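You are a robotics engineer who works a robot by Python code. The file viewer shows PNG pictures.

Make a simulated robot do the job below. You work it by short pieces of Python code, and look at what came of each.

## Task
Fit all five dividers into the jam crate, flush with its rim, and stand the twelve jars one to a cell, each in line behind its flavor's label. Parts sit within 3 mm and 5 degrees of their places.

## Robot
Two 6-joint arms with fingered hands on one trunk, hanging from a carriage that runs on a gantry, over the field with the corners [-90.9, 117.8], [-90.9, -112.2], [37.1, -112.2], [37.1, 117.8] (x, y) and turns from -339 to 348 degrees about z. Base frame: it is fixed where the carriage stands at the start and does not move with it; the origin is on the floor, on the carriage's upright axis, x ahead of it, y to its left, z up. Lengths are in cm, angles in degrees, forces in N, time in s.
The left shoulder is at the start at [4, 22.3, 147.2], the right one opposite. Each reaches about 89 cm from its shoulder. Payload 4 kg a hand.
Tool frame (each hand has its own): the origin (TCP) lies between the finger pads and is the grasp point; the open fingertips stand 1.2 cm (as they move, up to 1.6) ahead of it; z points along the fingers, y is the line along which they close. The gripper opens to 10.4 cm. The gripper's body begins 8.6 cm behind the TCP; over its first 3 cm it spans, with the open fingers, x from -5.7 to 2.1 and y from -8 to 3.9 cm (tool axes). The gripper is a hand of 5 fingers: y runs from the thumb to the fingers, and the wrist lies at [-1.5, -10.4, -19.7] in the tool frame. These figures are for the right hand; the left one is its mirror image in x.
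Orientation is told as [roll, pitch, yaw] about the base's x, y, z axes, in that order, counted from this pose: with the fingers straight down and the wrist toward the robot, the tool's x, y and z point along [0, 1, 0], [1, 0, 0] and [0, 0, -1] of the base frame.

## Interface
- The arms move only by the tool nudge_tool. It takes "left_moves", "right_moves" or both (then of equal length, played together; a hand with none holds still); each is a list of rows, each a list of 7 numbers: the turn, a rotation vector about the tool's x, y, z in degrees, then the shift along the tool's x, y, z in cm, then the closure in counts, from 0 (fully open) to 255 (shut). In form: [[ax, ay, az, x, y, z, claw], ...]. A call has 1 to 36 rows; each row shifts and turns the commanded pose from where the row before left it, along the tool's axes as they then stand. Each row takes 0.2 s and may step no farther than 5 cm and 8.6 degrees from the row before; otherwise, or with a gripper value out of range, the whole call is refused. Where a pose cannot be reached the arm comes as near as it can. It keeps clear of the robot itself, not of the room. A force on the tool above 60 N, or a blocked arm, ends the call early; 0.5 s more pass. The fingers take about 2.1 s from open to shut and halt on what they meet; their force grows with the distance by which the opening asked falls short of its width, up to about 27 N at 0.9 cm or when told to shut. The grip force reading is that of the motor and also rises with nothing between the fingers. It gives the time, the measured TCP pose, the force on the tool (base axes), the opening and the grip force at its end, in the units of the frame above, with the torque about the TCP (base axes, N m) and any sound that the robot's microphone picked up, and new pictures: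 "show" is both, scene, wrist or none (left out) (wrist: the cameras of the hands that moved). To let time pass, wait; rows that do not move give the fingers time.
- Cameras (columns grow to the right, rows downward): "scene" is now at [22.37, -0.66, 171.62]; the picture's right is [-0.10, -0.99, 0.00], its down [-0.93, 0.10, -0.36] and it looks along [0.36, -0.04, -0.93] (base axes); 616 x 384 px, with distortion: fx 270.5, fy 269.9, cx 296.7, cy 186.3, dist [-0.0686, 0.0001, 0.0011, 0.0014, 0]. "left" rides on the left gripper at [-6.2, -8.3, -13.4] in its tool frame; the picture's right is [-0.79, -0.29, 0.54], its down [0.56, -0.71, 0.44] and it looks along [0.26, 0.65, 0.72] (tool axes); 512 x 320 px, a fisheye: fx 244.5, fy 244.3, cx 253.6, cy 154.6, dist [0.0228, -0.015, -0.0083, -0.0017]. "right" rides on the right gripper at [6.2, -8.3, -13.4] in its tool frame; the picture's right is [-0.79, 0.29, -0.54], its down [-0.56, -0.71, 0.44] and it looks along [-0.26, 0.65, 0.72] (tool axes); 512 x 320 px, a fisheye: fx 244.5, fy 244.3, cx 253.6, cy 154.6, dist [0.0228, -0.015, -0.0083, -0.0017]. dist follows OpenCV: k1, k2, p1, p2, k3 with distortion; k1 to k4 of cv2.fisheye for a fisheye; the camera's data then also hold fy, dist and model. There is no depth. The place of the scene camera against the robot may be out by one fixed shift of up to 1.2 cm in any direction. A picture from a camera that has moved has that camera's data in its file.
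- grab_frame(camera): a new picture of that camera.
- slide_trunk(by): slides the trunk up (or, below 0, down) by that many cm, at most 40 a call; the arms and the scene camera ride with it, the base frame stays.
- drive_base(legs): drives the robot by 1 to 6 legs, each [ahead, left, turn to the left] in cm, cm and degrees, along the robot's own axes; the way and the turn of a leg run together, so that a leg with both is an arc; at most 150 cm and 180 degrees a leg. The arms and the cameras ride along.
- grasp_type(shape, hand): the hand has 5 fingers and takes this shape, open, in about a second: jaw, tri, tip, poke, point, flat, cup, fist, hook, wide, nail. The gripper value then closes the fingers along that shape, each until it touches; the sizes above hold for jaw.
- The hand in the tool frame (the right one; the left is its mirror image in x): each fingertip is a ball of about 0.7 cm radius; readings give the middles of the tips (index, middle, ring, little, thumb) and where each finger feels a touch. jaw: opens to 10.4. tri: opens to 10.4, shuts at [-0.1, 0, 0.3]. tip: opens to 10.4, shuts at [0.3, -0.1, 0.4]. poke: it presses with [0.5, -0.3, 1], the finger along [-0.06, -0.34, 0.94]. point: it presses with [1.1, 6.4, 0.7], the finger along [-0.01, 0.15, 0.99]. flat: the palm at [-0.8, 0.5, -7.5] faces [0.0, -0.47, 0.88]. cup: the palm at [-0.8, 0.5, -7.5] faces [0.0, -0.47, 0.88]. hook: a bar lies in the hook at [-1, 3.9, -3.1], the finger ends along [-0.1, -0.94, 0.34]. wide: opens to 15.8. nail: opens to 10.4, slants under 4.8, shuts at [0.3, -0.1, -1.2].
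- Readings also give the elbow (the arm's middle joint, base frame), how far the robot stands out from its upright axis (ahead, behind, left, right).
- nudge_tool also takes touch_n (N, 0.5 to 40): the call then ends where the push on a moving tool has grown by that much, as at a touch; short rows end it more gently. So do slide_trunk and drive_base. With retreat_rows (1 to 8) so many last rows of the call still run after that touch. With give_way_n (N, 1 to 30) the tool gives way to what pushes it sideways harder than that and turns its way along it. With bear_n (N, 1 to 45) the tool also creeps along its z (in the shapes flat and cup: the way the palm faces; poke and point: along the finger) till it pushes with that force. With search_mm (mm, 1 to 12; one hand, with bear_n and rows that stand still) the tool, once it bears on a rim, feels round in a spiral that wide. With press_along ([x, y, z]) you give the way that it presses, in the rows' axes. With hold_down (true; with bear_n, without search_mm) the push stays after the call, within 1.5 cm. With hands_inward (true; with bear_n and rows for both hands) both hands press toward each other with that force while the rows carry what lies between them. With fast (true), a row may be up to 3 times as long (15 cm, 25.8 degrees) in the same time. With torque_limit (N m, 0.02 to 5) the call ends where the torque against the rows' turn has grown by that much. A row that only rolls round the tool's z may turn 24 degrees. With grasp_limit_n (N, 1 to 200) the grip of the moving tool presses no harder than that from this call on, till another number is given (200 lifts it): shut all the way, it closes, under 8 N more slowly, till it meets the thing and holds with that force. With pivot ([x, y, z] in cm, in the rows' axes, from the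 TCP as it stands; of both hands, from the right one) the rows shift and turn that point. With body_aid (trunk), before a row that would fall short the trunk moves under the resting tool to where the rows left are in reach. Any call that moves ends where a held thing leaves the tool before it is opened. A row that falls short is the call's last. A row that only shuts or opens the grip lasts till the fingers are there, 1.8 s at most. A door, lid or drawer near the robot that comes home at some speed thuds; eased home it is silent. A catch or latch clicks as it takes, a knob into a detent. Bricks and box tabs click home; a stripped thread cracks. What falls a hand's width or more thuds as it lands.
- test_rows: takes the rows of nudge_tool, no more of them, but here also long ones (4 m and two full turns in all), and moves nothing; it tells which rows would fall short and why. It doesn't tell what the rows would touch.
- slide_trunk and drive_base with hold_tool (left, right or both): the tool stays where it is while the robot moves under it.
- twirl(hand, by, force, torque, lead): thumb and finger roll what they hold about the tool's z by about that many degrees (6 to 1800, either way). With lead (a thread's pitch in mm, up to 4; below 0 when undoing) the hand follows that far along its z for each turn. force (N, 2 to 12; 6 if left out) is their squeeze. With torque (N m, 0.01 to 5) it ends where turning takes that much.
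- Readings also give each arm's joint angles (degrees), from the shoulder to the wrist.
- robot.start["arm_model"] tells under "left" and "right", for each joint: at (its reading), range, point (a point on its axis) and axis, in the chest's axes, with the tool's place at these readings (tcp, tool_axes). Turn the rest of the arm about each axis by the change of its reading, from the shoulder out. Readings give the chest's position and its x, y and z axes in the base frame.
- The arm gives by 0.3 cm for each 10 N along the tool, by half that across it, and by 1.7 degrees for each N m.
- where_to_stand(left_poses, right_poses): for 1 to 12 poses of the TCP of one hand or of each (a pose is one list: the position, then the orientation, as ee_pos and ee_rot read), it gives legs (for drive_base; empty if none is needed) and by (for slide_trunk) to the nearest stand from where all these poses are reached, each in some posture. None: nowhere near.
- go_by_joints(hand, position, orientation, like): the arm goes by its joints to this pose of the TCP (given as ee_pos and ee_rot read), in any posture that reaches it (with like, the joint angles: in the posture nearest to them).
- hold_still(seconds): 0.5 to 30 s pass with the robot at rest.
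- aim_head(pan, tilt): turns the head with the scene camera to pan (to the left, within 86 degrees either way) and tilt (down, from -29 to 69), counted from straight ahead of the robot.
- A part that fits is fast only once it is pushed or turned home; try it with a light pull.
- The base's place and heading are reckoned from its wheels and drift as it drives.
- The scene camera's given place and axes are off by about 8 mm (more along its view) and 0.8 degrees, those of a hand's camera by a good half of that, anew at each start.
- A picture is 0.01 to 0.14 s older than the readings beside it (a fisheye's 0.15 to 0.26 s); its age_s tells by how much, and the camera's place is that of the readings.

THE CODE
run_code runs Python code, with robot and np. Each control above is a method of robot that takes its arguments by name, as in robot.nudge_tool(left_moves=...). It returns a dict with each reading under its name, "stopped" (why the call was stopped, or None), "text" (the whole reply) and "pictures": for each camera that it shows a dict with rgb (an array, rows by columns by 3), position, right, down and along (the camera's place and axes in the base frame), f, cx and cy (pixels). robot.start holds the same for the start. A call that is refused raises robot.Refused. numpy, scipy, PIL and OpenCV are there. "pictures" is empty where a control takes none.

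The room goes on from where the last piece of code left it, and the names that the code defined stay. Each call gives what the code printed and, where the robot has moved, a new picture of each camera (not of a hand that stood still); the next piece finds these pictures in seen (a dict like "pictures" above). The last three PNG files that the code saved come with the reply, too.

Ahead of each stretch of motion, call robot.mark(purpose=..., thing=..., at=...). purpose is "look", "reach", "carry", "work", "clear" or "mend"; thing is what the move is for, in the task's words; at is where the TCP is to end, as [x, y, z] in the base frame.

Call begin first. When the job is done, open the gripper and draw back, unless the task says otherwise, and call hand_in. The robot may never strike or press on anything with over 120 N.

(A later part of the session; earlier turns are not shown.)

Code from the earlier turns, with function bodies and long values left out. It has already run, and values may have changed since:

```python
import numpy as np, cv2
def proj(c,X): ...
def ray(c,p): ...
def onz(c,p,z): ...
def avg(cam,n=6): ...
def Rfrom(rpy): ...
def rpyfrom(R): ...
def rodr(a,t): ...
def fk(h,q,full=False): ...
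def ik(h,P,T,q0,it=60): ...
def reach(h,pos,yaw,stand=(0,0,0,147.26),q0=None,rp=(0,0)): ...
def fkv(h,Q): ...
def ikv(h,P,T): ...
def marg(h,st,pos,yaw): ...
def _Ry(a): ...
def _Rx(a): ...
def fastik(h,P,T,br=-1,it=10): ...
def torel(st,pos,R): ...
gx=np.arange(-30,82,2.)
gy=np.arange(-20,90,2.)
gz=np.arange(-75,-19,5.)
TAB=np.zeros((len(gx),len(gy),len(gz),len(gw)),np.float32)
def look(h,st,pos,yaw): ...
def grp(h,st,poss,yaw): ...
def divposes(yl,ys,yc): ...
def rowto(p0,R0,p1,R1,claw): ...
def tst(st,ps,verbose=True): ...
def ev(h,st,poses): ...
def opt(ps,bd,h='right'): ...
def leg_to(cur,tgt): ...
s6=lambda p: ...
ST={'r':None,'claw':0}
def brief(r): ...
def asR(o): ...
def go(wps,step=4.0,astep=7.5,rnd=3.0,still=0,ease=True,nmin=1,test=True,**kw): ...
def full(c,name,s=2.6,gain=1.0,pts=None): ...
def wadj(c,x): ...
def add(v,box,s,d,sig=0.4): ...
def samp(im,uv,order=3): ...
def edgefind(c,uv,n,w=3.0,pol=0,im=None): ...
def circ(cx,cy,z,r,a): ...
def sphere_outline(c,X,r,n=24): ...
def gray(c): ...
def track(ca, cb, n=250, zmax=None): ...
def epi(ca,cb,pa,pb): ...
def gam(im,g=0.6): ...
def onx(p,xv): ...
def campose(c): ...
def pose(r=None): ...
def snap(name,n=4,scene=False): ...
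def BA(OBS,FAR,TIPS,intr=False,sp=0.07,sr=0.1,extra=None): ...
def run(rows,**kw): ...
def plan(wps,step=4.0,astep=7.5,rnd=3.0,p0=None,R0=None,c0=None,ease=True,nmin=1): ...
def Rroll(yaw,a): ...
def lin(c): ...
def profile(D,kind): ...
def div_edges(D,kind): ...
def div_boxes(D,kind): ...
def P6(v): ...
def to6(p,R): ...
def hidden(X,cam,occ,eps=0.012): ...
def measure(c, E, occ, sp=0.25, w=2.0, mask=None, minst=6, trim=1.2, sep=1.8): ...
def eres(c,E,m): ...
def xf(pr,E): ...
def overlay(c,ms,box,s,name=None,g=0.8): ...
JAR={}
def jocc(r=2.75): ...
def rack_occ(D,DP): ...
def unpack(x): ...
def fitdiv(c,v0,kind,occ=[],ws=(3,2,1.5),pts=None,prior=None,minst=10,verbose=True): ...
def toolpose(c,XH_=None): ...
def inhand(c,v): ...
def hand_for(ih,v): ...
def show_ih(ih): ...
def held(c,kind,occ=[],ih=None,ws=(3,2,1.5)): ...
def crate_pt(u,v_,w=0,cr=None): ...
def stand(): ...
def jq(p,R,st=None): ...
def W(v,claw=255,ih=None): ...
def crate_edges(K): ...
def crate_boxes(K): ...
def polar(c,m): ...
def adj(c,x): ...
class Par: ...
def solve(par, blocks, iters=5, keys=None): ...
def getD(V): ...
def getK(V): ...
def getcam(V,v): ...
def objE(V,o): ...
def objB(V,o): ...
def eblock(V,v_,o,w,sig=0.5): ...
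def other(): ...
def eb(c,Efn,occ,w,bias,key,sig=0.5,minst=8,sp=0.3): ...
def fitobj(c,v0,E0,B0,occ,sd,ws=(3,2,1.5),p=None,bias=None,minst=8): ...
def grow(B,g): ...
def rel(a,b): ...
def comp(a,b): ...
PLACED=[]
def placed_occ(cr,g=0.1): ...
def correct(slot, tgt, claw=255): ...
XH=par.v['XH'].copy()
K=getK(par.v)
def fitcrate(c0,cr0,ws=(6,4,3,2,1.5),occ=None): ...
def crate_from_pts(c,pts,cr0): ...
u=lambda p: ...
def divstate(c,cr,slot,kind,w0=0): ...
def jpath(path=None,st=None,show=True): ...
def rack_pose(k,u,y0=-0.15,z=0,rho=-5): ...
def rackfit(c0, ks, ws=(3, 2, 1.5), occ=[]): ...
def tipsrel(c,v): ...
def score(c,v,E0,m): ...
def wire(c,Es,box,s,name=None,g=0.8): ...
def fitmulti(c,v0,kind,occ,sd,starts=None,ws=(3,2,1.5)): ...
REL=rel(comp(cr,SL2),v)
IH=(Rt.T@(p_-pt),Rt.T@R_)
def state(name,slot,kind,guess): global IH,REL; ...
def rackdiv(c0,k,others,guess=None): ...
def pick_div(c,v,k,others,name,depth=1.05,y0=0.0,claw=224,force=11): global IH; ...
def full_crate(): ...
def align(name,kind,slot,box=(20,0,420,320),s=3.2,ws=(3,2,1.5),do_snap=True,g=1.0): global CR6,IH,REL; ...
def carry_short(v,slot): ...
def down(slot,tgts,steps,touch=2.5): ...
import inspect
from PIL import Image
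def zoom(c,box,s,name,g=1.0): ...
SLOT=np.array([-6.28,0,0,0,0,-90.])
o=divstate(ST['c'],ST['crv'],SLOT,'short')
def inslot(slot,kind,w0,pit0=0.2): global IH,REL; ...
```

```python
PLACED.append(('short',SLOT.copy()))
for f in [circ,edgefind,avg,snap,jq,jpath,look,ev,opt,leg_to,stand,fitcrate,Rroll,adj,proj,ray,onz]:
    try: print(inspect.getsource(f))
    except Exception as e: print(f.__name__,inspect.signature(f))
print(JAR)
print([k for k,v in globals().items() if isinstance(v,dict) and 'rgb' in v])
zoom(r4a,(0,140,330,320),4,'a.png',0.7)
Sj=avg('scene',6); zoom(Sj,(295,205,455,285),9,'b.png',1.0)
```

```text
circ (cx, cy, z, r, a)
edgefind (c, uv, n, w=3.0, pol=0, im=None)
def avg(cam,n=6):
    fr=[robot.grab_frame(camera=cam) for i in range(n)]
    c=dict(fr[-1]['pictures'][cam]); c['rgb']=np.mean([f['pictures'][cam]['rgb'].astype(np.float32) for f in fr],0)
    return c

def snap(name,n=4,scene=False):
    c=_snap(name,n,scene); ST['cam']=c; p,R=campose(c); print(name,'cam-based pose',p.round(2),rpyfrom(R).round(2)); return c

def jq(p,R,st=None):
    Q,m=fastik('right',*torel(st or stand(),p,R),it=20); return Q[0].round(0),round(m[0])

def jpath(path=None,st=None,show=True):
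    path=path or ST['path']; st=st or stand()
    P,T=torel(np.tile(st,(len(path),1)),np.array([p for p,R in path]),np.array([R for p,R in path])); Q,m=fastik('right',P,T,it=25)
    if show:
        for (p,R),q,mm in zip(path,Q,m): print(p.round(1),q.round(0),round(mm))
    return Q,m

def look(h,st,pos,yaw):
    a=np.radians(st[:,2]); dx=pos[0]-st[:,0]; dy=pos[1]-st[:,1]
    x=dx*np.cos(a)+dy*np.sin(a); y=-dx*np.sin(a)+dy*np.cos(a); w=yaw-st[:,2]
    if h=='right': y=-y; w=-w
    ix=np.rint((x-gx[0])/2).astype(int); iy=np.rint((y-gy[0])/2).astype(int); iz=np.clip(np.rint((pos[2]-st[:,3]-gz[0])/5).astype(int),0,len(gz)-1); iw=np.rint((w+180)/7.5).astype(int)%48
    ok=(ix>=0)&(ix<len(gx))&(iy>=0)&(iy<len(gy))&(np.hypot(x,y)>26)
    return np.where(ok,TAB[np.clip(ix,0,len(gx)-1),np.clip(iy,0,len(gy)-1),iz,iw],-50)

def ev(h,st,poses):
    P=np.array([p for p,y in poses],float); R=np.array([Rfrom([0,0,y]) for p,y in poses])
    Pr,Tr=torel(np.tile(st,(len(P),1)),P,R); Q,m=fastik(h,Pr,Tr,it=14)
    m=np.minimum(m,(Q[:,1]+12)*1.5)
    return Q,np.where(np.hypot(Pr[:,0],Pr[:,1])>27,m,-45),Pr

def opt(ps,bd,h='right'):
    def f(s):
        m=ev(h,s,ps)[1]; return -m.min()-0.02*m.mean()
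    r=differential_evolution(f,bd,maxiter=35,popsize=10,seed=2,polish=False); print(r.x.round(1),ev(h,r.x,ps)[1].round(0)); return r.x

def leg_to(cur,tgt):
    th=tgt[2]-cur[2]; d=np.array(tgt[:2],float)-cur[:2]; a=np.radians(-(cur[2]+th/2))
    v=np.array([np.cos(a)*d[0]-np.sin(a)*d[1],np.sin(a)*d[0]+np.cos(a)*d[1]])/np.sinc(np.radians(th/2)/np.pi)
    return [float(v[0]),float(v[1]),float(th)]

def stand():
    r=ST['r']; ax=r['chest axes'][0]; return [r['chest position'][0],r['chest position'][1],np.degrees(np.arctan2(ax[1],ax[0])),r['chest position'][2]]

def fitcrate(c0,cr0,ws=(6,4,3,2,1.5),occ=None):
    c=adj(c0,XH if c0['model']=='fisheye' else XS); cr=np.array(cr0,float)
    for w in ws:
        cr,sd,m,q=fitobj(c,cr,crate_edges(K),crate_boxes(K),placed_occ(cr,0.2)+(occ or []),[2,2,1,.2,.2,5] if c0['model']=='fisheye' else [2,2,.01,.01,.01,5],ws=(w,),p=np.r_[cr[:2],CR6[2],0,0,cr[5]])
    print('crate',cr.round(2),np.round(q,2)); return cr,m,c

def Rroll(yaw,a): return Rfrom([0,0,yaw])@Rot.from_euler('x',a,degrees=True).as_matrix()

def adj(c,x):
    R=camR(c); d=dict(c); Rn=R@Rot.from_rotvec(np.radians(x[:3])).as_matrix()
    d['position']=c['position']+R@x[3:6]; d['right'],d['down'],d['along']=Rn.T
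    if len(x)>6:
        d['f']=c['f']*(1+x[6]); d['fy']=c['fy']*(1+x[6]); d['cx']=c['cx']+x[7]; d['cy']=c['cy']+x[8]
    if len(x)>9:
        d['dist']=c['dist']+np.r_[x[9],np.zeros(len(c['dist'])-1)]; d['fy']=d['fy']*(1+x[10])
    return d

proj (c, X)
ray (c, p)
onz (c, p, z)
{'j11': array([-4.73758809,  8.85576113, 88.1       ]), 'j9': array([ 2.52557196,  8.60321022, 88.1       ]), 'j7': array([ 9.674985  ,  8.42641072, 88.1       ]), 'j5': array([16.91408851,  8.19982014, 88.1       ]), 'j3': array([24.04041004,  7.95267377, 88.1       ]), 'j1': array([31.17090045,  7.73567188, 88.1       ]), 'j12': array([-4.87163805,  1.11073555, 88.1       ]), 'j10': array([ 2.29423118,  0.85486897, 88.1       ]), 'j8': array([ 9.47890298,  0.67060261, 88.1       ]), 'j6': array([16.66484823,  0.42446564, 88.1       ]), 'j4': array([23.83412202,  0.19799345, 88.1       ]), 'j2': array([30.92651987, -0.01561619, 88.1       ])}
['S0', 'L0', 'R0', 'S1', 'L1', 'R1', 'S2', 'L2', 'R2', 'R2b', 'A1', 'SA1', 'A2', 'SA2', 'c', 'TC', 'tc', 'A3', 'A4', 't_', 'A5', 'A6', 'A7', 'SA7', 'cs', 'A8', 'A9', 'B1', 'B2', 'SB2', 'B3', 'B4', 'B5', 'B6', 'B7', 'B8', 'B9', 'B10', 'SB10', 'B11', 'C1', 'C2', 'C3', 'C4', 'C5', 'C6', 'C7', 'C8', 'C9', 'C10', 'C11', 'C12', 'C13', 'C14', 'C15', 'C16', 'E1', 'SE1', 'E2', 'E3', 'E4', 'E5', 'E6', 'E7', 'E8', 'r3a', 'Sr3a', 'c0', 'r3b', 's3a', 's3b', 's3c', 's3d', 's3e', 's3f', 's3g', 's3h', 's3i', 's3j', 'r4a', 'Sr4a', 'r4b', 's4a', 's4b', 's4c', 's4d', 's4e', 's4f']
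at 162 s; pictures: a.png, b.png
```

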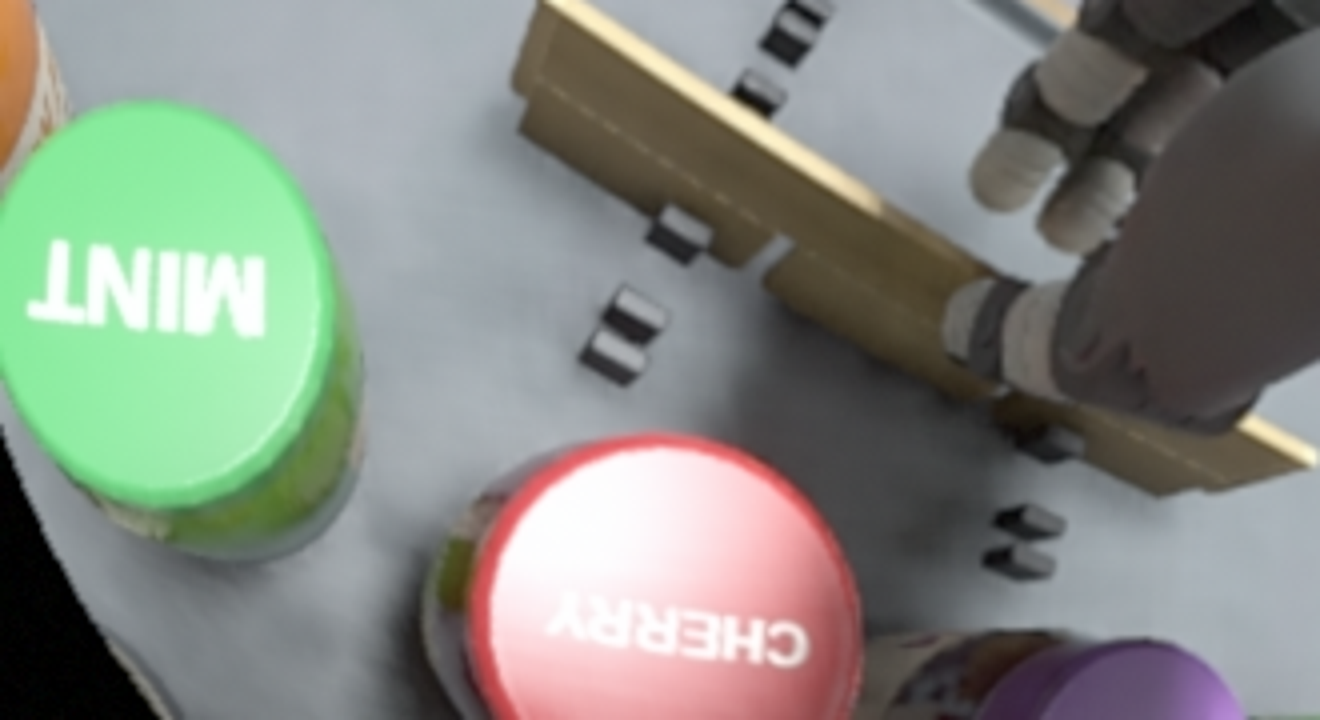

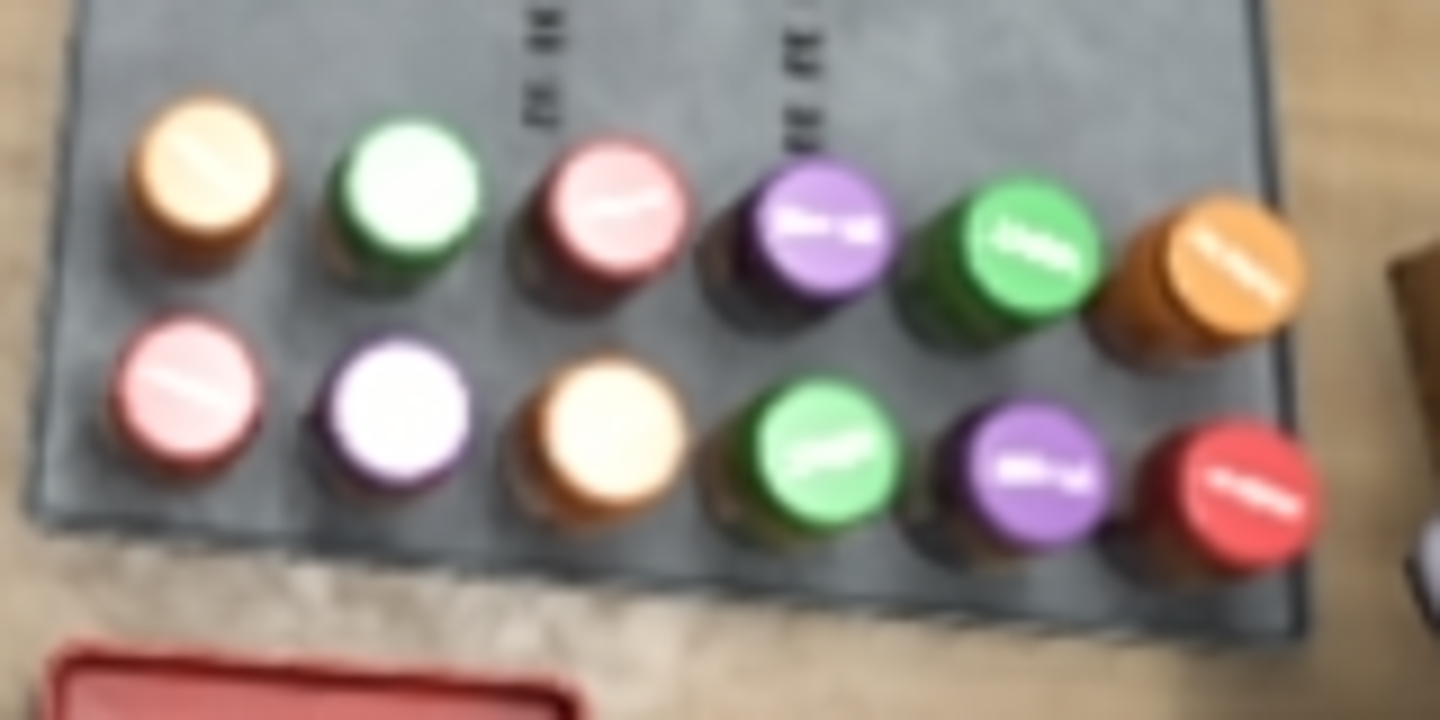

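```python
import cv2
names=['L0','R0','L1','R1','L2','R2','R2b','A1','A2','A3','A4','A5','A6','A7','B1','B2','C1','C2','E1','E2']
ims=[]
for n in names:
    im=np.clip(np.asarray(globals()[n]['rgb']),0,255).astype(np.uint8); im=cv2.resize(im,(384,240),interpolation=cv2.INTER_AREA).copy()
    cv2.putText(im,n,(5,22),cv2.FONT_HERSHEY_SIMPLEX,0.8,(255,255,0),2); ims.append(im)
Image.fromarray(np.vstack([np.hstack(ims[i:i+4]) for i in range(0,20,4)])).save('a.png')
for n in names: print(n,np.round(globals()[n]['position'],1))
```

```text
L0 [ 43.6  30.  124.4]
R0 [ 51.  -36.3 117.1]
L1 [-19.7  30.  124.4]
R1 [ 43.4   7.5 117.2]
L2 [-43.    1.7 124.3]
R2 [ 21.2  21.  117.1]
R2b [ 21.2  21.  117.1]
A1 [ 11.4  10.2 111.6]
A2 [  7.    5.  105.5]
A3 [  7.1   5.8 100. ]
A4 [ 7.1  5.9 99.1]
A5 [ 7.   5.4 99.2]
A6 [ 6.8  2.9 96.5]
A7 [ 6.9  2.8 98. ]
B1 [ 42.1  -0.7 110.1]
B2 [ 50.4  -5.  107.3]
C1 [ 9.4 13.4 99.9]
C2 [ 9.4 13.4 97.6]
E1 [ 7.  17.  99.8]
E2 [  7.4  17.  100. ]
at 162 s; pictures: a.png
```

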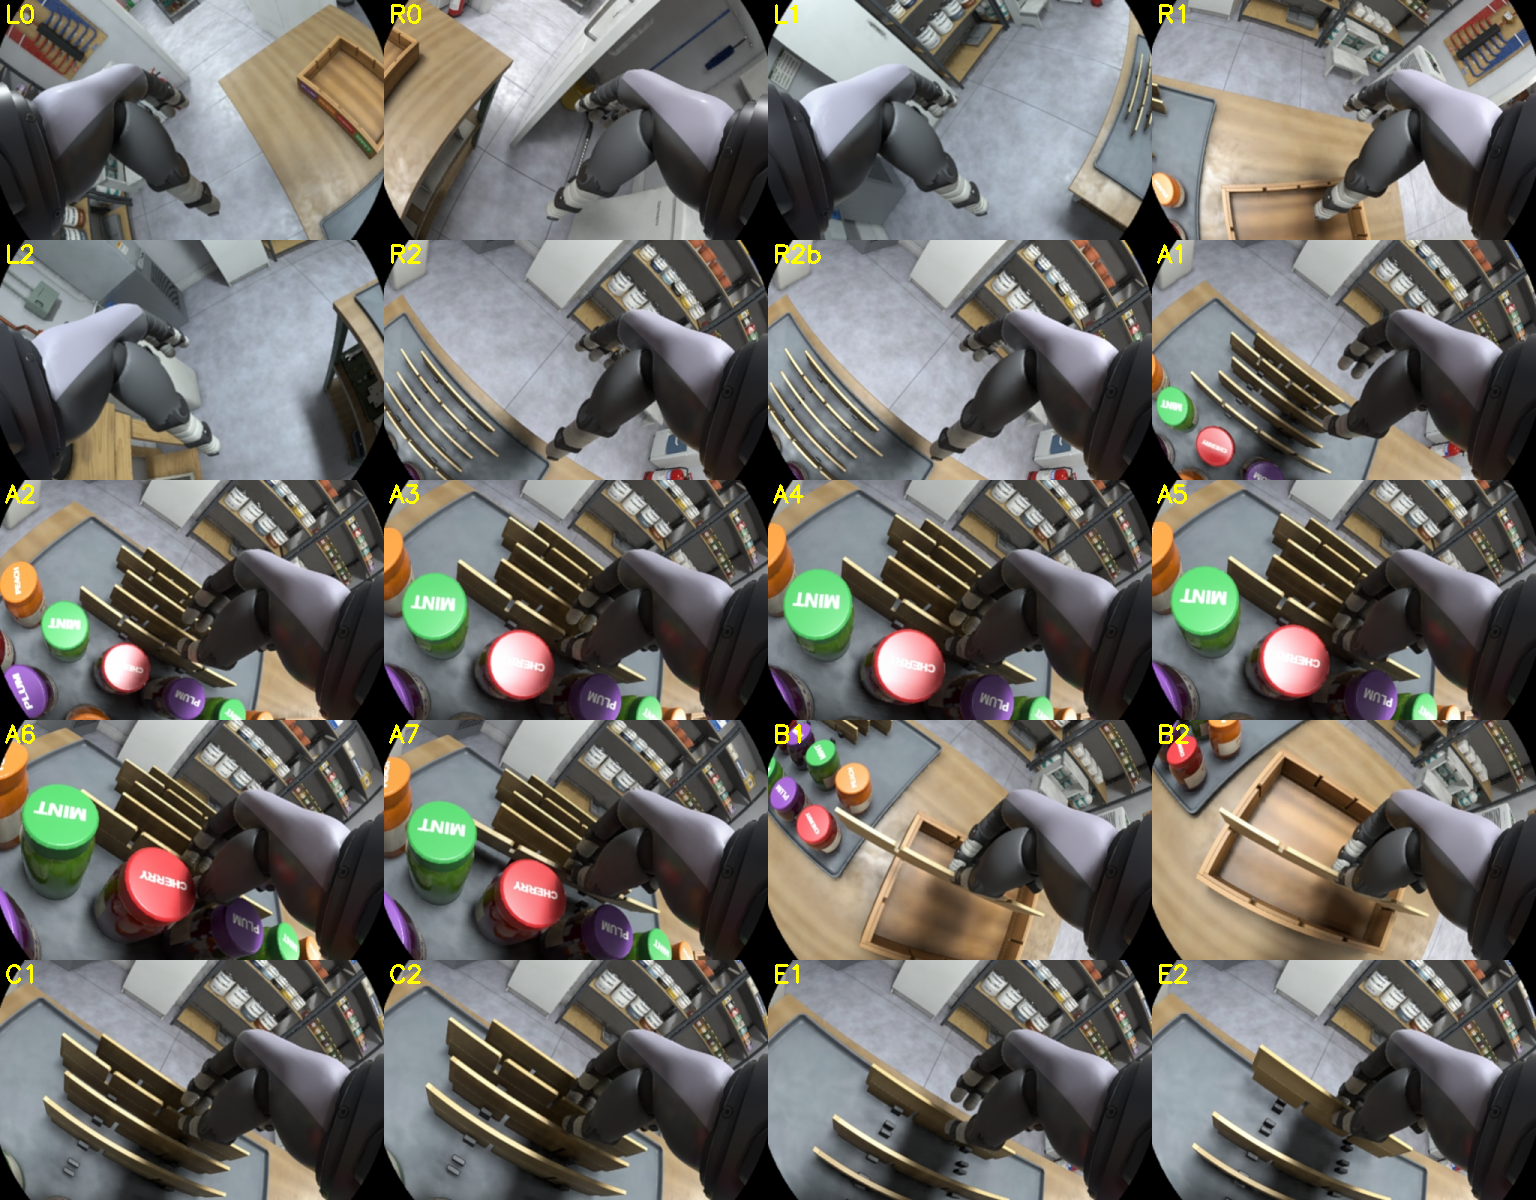

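```python
from scipy.optimize import least_squares
from scipy.ndimage import map_coordinates, gaussian_filter
def cpts(x,y,z,r,a): return np.c_[x+r*np.cos(a),y+r*np.sin(a),np.full(len(a),z)]
def colour_edges(c,uv,n,w=4.0,sig=0.6):
    im=np.asarray(c['rgb'],np.float32); t=np.arange(-w-1,w+1.01,0.25)
    P=uv[:,None,:]+t[None,:,None]*n[:,None,:]
    S=np.stack([map_coordinates(gaussian_filter(im[...,k],sig),[P[...,1],P[...,0]],order=1,mode='nearest') for k in range(3)],-1)
    G=np.linalg.norm(S[:,4:]-S[:,:-4],axis=-1); tt=t[2:-2]; ok=abs(tt)<=w; G=G*ok
    i=np.clip(G.argmax(1),1,len(tt)-2); r=np.arange(len(i)); a,b,d=G[r,i-1],G[r,i],G[r,i+1]
    off=tt[i]+0.25*np.clip(0.5*(a-d)/np.minimum(a-2*b+d,-1e-6),-1,1)
    return off,b
def farside(c,x,y,z,r,span=100):
    d=np.array([x,y])-c['position'][:2]; a0=np.arctan2(d[1],d[0]); return a0+np.radians(np.linspace(-span,span,41))
def lidobs(c,x,y,z,r,a,w):
    uv=proj(c,cpts(x,y,z,r,a)); n=proj(c,cpts(x,y,z,r+0.05,a))-uv; tng=proj(c,cpts(x,y,z,r,a+0.01))-uv
    nn=np.c_[tng[:,1],-tng[:,0]]; nn/=np.linalg.norm(nn,axis=1)[:,None]; nn*=np.sign((nn*n).sum(1))[:,None]
    off,g=colour_edges(c,uv,nn,w); H,Wd=c['rgb'].shape[:2]
    ok=(uv[:,0]>4)&(uv[:,0]<Wd-5)&(uv[:,1]>4)&(uv[:,1]<H-5)&(g>12)
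    return a[ok],(uv+off[:,None]*nn)[ok],nn[ok]
views=['A1','A2','A3','A6','A7','r4a','r4b']; cs=[adj(globals()[n],XH) for n in views]
x=np.r_[JAR['j9'][:2],JAR['j7'][:2],88.1,2.45,np.zeros(3*len(views))]
def shifted(c,d): e=dict(c); e['position']=c['position']+d; return e
for w in (6,4,3,2):
    obs=[]
    for i,c_ in enumerate(cs):
        for j in range(2):
            cc=shifted(c_,x[6+3*i:9+3*i]); X,Y=x[2*j:2*j+2]
            obs.append((i,j)+lidobs(cc,X,Y,x[4],x[5],farside(cc,X,Y,x[4],x[5],110),w))
    def res(x):
        o=[((proj(shifted(cs[i],x[6+3*i:9+3*i]),cpts(*x[2*j:2*j+2],x[4],x[5],a))-uv)*n).sum(1) for i,j,a,uv,n in obs if len(a)]
        return np.r_[np.concatenate(o),x[6:]/0.08*1.5]
    r=least_squares(res,x,loss='soft_l1',f_scale=0.4); x=r.x; print(x[:6].round(3),np.median(abs(r.fun)).round(2))
print(x[6:].reshape(-1,3).round(2))
from PIL import ImageDraw
def drawc(c,curves,box,s,name,g=0.7):
    zoom(c,box,s,name,g); im=Image.open(name); d=ImageDraw.Draw(im)
    for P,col in curves:
        uv=(proj(c,P)-box[:2]+0.5)*s
        for u in uv: d.ellipse([u[0]-1.2,u[1]-1.2,u[0]+1.2,u[1]+1.2],fill=col)
    im.save(name)
aa=np.radians(np.arange(0,360,6))
for i,nm in((3,'a.png'),(1,'b.png')):
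    cc=shifted(cs[i],x[6+3*i:9+3*i]); cv=[]
    for j in range(2):
        X,Y=x[2*j:2*j+2]; cv+=[(cpts(X,Y,x[4],x[5],aa),(255,255,0)),(cpts(X,Y,x[4]-1.2,x[5],aa),(0,255,255)),(cpts(X,Y,80.7,2.7,aa),(255,0,255))]
    drawc(cc,cv,(0,60,290,320) if i==3 else (0,100,290,320),5,nm,0.55)
xj=x.copy()
```

```text
[ 2.412  8.478  9.6    8.241 88.52   2.342] 0.5
[ 2.413  8.492  9.601  8.211 88.554  2.329] 0.46
[ 2.412  8.492  9.604  8.213 88.547  2.332] 0.41
[ 2.408  8.495  9.604  8.214 88.534  2.334] 0.41
[[-0.07 -0.   -0.  ]
 [ 0.02  0.04  0.02]
 [-0.01 -0.    0.03]
 [ 0.08 -0.03  0.  ]
 [-0.   -0.    0.01]
 [-0.05 -0.05 -0.09]
 [ 0.04  0.19 -0.1 ]]
at 162 s; pictures: a.png, b.png
```

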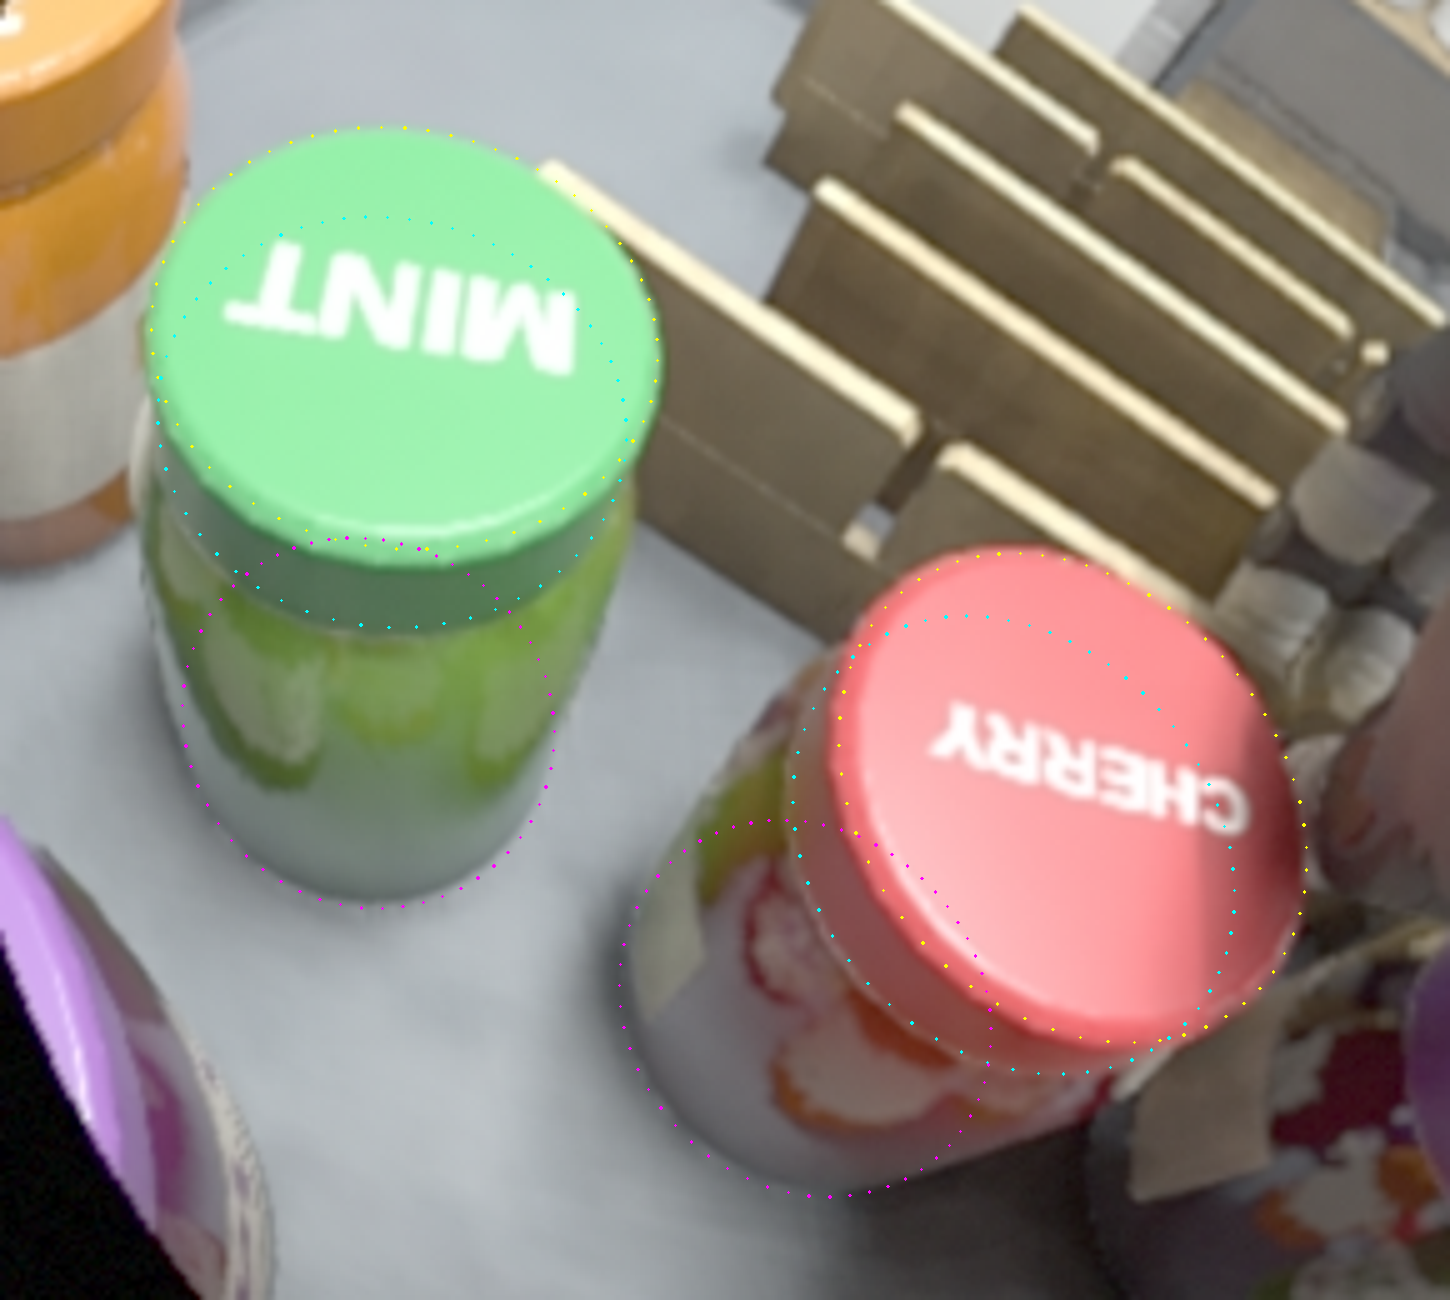

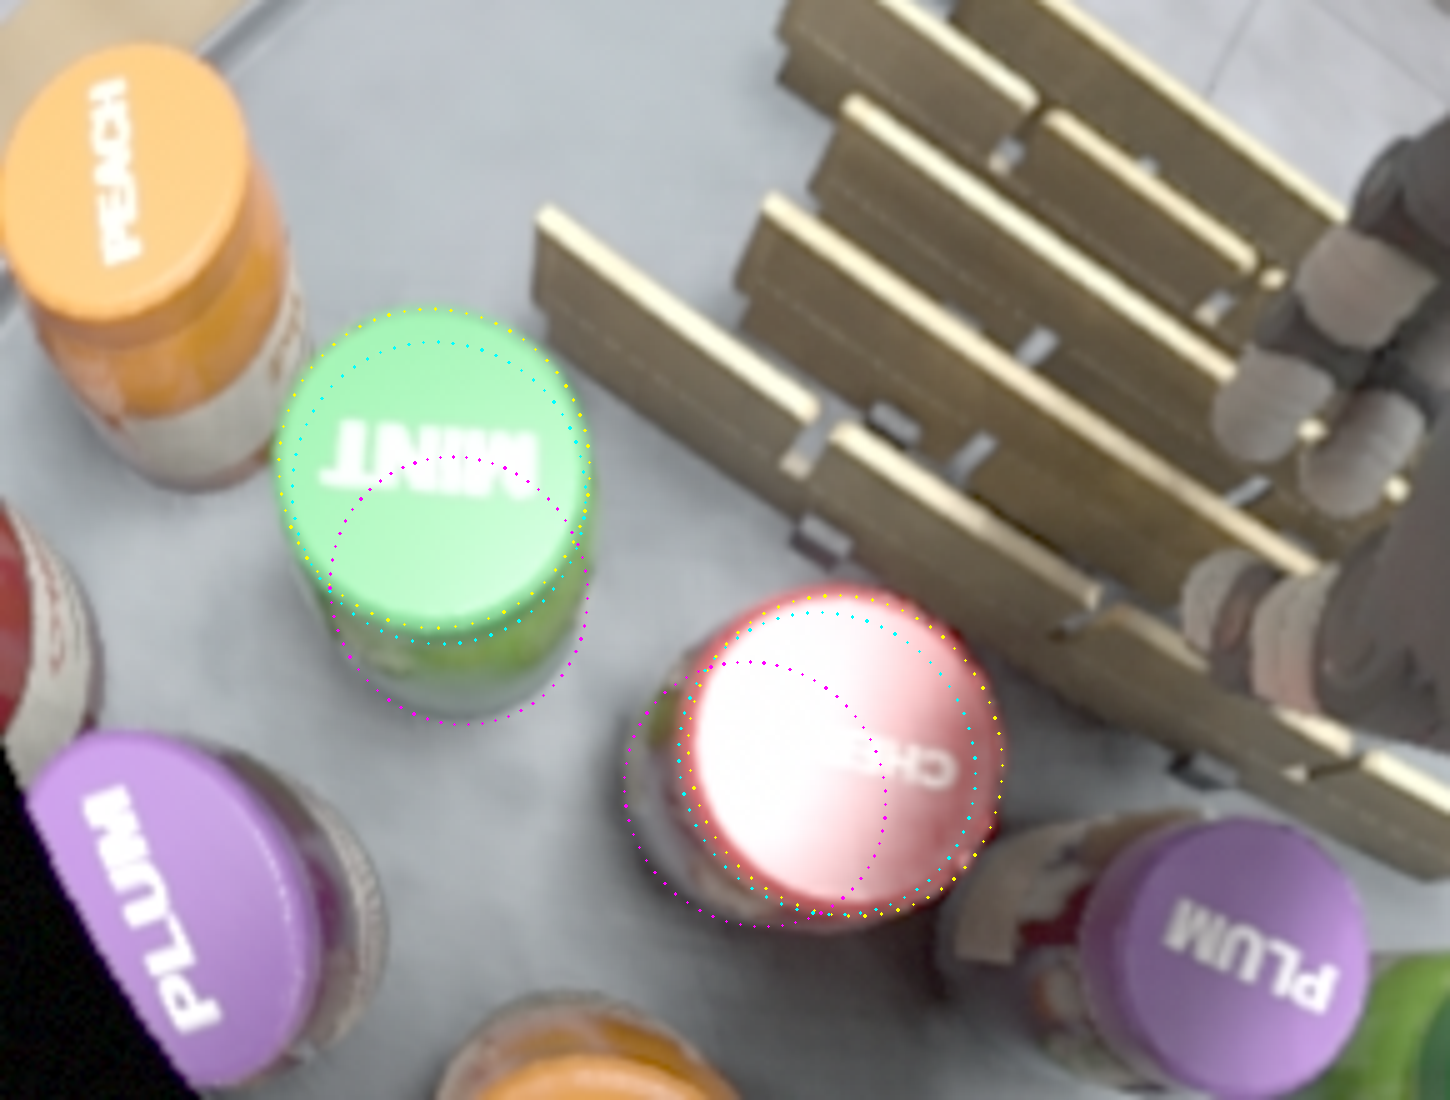

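```python
print([ (j['range']) for j in robot.start['arm_model']['right']['joints']] if 'joints' in robot.start['arm_model']['right'] else robot.start['arm_model']['right'])
CR6=np.array([55.72,1.75,86.12,0,0,8.61])
US=[-9.42,-3.14,3.14,9.42]; VS=[-6.28,0,6.28]
def marg(st,P,yaws):
    P=np.array(P,float); n=len(P); PP=np.repeat(P,len(yaws),0); R=np.tile(np.array([Rfrom([0,0,y]) for y in yaws]),(n,1,1))
    Pr,Tr=torel(np.tile(st,(len(PP),1)),PP,R); Q,m=fastik('right',Pr,Tr,it=16)
    m=np.minimum(m,(Q[:,1]+12)*1.5); m=np.where(np.hypot(Pr[:,0],Pr[:,1])>27,m,-45)
    return m.reshape(n,-1),Q.reshape(n,len(yaws),-1)
yw=np.arange(0,181,15)
pts=[list(JAR[k][:2]) for k in('j2','j1','j6','j8','j10','j9','j12','j11')]+[list(crate_pt(u,v,0)[:2]) for u in(-9.42,9.42) for v in(-6.28,6.28)]
for st in(stand(),[15,-55,128,147.1]):
    print(st); print('       ',yw)
    m=np.minimum(marg(st,[p+[88.3] for p in pts],yw)[0],marg(st,[p+[98] for p in pts],yw)[0])
    for p,mm in zip(pts,m): print(np.round(p),mm.round().astype(int))
```

```text
{'at': [21.5, 21.84, 0.0, 82.58, 22.79, -67.64, -2.98], 'range': [[-66.0, 170.0], [-23.0, 147.0], [0.0, 0.0], [2.0, 144.0], [-164.0, 164.0], [-115.0, 115.0], [-172.0, 172.0]], 'point': [[4.0, -15.23, 0.0], [4.0, -22.3, 0.0], [7.51, -26.14, -8.91], [18.52, -35.1, -28.61], [28.74, -36.69, -28.85], [48.78, -43.95, -23.76], [52.09, -43.95, -28.15]], 'axis': [[0.0, -1.0, 0.0], [-0.9304, 0.0, -0.3665], [0.0, 0.0, 0.0], [-0.1364, -0.9282, 0.3462], [0.9665, -0.048, 0.2519], [-0.0416, -0.9987, -0.0309], [0.6018, -0.0003, -0.7987]], 'slides': [False, False, False, False, False, False, False], 'tcp': [59.22, -42.46, -43.48], 'tool_axes': [[0.0, 1.0, -0.0004], [1.0, 0.0, 0.0], [0.0, -0.0004, -1.0]]}
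[-5.28, -35.72, np.float64(100.39299059868776), 147.17]
        [  0  15  30  45  60  75  90 105 120 135 150 165 180]
[31. -0.] [12 21 25 23 22 21 20 16 11  1 -7  1  9]
[31.  8.] [12 21 29 33 30 29 29 28 21 17 17 20 25]
[17.  0.] [-11 -12 -12 -10  -5   3  14  15  15  16  18  21  24]
[9. 1.] [-27 -30 -32 -32 -30 -25 -17  -6   7  16  18  20  19]
[2. 1.] [-40 -44 -47 -48 -49 -47 -42 -33 -23 -12  -3   4   8]
[3. 9.] [-27 -30 -32 -32 -32 -30 -25 -18  -9   0   7  12  14]
[-5.  1.] [-49 -53 -56 -59 -61 -62 -61 -55 -46 -36 -27 -20 -15]
[-5.  9.] [-35 -38 -41 -42 -43 -43 -41 -36 -29 -21 -13  -8  -4]
[47. -6.] [ 17   0 -50 -50 -50 -50 -50 -50 -50 -50 -50 -50 -50]
[45.  7.] [ 20  30  29  23  15   8   3  -4 -10  -2   5  11  10]
[66. -3.] [-50 -50 -50 -50 -50 -50 -14 -50 -50 -50 -50 -50 -50]
[64.  9.] [  7  17  17  14  11 -50 -50 -50 -50 -50 -50 -50 -50]
[15, -55, 128, 147.1]
        [  0  15  30  45  60  75  90 105 120 135 150 165 180]
[31. -0.] [-3  5 14 23 32 30 29 29 23 16  9  5  8]
[31.  8.] [ 4 10 18 26 35 42 37 31 25 20 16 17 19]
[17.  0.] [-1  7 13 13 15 19 23 29 32 32 33 36 40]
[9. 1.] [ 2  4  3  2  3  5  9 15 21 27 34 39 35]
[2. 1.] [-50  -3  -5  -6  -6  -5  -2   2   8  14  21  26  29]
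[3. 9.] [-50 -50 -50   3   6   8  10  15  19  24  29  33  25]
[-5.  1.] [-50 -50 -50 -11 -11 -11  -9  -7  -3   3   9  14  19]
[-5.  9.] [-50 -50 -50 -50 -50   0   2   5   9  14  19  18 -50]
[47. -6.] [ 12  20  15 -50 -50 -50 -50 -50 -50 -50 -50 -50 -50]
[45.  7.] [ 10  18  28  23  16   7 -50 -50 -50 -50 -50  -2   5]
[66. -3.] [-50 -50 -50 -50 -50 -50 -50 -50 -50  -9 -50 -50 -50]
[64.  9.] [ 13  10   3  -5 -50 -50 -50  -7 -50 -50 -50 -50 -50]
at 162 s; pictures: none, as the robot has not moved
```

```python
import time
print(gx[[0,-1]],gy[[0,-1]],gz,TAB.shape)
t0=time.time()
RX=np.arange(-10,75,3.); RY=np.arange(-80,35,3.); RW=np.arange(-180,180,7.5); RZ=[-68,-63,-58,-53,-48,-43,-38,-33]
XX,YY,WW=np.meshgrid(RX,RY,RW,indexing='ij'); Rw=np.array([Rfrom([0,0,y]) for y in RW])
print(XX.size)
st0=[0,0,0,147.1]
n=2000; P=np.c_[XX.ravel(),YY.ravel(),np.full(XX.size,147.1-58)][:n]; R=np.tile(Rw,(len(RX)*len(RY),1,1))[:n]
Pr,Tr=torel(np.tile(st0,(n,1)),P,R); Q,m=fastik('right',Pr,Tr,it=16); print(time.time()-t0)
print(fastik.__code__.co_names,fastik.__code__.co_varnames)
```

```text
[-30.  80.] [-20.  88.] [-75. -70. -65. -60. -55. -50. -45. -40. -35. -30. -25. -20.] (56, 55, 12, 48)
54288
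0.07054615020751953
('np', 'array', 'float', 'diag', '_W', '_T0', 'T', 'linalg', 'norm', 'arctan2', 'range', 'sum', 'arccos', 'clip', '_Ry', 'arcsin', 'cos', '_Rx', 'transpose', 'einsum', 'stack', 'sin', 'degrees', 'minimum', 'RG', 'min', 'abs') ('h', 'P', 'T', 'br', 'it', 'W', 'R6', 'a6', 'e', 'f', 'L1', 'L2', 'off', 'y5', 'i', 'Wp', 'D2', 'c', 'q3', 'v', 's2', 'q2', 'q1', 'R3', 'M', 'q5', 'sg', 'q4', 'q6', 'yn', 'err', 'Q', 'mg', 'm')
at 162 s; pictures: none, as the robot has not moved
```

```python
JK=['j1','j2','j3','j4','j5','j6','j7','j8','j9','j10','j11','j12']
CELLS=[(u,v) for u in US for v in VS]
# own table incl. abduction limit, both wrist branches
RX=np.arange(-20,76,2.); RY=np.arange(-86,36,2.); RZ=np.arange(-70,-29,5.)
XX,YY,WW=np.meshgrid(RX,RY,RW,indexing='ij'); Rall=np.tile(Rw,(len(RX)*len(RY),1,1))
T2={}
t0=time.time()
for br in(-1,1):
    T2[br]=np.zeros((len(RX),len(RY),len(RZ),len(RW)),np.float32)
    for k,z in enumerate(RZ):
        P=np.c_[XX.ravel(),YY.ravel(),np.full(XX.size,147.1+z)]
        Pr,Tr=torel(np.tile(st0,(len(P),1)),P,Rall); Q,m=fastik('right',Pr,Tr,br=br,it=10)
        m=np.minimum(m,(Q[:,1]+12)*1.5); m=np.where(np.hypot(Pr[:,0],Pr[:,1])>27,m,-45)
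        T2[br][:,:,k,:]=np.nan_to_num(m,nan=-50).reshape(XX.shape)
    print(br,time.time()-t0,(T2[br]>15).mean())
```

```text
-1 21.744807481765747 0.07043187740335964
1 44.23807883262634 0.04212362123052014
at 162 s; pictures: none, as the robot has not moved
```

```python
def lk(st,pos,yaw,br=-1):
    a=np.radians(st[:,2]); dx=pos[0]-st[:,0]; dy=pos[1]-st[:,1]
    x=dx*np.cos(a)+dy*np.sin(a); y=-dx*np.sin(a)+dy*np.cos(a); w=yaw-st[:,2]
    ix=np.rint((x-RX[0])/2).astype(int); iy=np.rint((y-RY[0])/2).astype(int); iz=np.clip(np.rint((pos[2]-st[:,3]-RZ[0])/5).astype(int),0,len(RZ)-1); iw=np.rint((w+180)/7.5).astype(int)%48
    ok=(ix>=0)&(ix<len(RX))&(iy>=0)&(iy<len(RY))
    return np.where(ok,T2[br][np.clip(ix,0,len(RX)-1),np.clip(iy,0,len(RY)-1),iz,iw],-50)
G=np.array(np.meshgrid(np.arange(-50,38,3.),np.arange(-75,75,3.),np.arange(-180,180,7.5),[137.,142,147,152],indexing='ij')).reshape(4,-1).T
print(len(G))
cy=8.6
def cellm(G,u,v,yaws,br=-1):
    p=crate_pt(u,v,0); return np.array([np.minimum(lk(G,[p[0],p[1],88.8],y,br),lk(G,[p[0],p[1],97],y,br)) for y in yaws])
corn=[(-9.42,-6.28),(-9.42,6.28),(9.42,-6.28),(9.42,6.28)]
dy_=[cy+45+90*k+d for k in range(-2,2) for d in(-15,0,15)]
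best={}
for br in(-1,1):
    mc=np.min([cellm(G,u,v,dy_,br).max(0) for u,v in corn],0); keep=mc>8; G2=G[keep]; mc=mc[keep]
    mj=np.min([np.max([np.minimum(lk(G2,[*JAR[k][:2],88.3],y,br),lk(G2,[*JAR[k][:2],97],y,br)) for y in RW[::2]],0) for k in('j1','j2','j11','j12','j8')],0)
    s=np.minimum(mc,mj); o=np.argsort(-s)[:25]; print(br,keep.sum())
    for i in o: print(G2[i],round(mc[i]),round(mj[i]))
    best[br]=(G2,mc,mj)
```

```text
288000
-1 7377
[ 10. -51. 120. 147.] 12 13
[ 10. -54. 120. 147.] 14 11
[ 16.  -51.  127.5 152. ] 13 11
[ 13.  -51.  127.5 152. ] 11 16
[ 13. -60. 120. 142.] 12 11
[  4. -42. 120. 152.] 10 11
[ 16.  -48.  127.5 152. ] 10 12
[ 10. -48. 120. 152.] 12 9
[ 16. -54. 135. 152.] 9 11
[  7. -51. 120. 147.] 9 16
[ 13.  -48.  127.5 152. ] 9 17
[ 13. -57. 120. 142.] 9 12
[  7.  -57.  112.5 137. ] 8 9
[  7. -45. 120. 152.] 12 8
[ 13. -54. 120. 147.] 17 8
[  4.  -51.  112.5 142. ] 9 8
[  7. -42. 120. 152.] 9 7
[  4. -39. 120. 152.] 9 6
[  1.  -45.  112.5 147. ] 10 6
[ 13. -51. 120. 147.] 11 6
[  7.  -54.  112.5 142. ] 13 6
[ 13. -48. 120. 152.] 18 5
[ 10. -45. 120. 152.] 14 5
[ -2.  -36.  112.5 152. ] 8 4
[ 16. -54. 120. 147.] 17 4
1 6004
[  7.  -42.  112.5 152. ] 9 16
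[  4. -36. 105. 152.] 8 8
[ 37.  51. -45. 152.] 8 8
[ 19. -39. 120. 152.] 8 6
[ 37.  48. -45. 152.] 8 4
[ 13.  -45.  112.5 152. ] 9 4
[ 19. -36. 120. 152.] 8 2
[ 37.  -36.  142.5 152. ] 8 2
[ 10.  33. -15. 147.] 9 2
[ 25.  -42.  127.5 152. ] 10 1
[ 22. -36. 120. 152.] 9 0
[ 22. -39. 120. 152.] 12 0
[ 28.  -36.  127.5 152. ] 10 0
[  7. -36. 105. 152.] 10 0
[ -2.  -27.   97.5 152. ] 9 -1
[ 37.  57. -45. 147.] 10 -2
[ 16.  -42.  112.5 152. ] 9 -2
[ 19.  -51.  112.5 142. ] 9 -2
[ 10.  33. -15. 142.] 8 -3
[ 19.  -45.  112.5 147. ] 10 -3
[ 10. -36. 105. 152.] 8 -3
[ 16.   36.  -22.5 147. ] 9 -3
[ 37.   51.  -37.5 152. ] 16 -3
[ 28.  -39.  127.5 152. ] 10 -4
[ 13.  30. -15. 147.] 11 -4
at 162 s; pictures: none, as the robot has not moved
```

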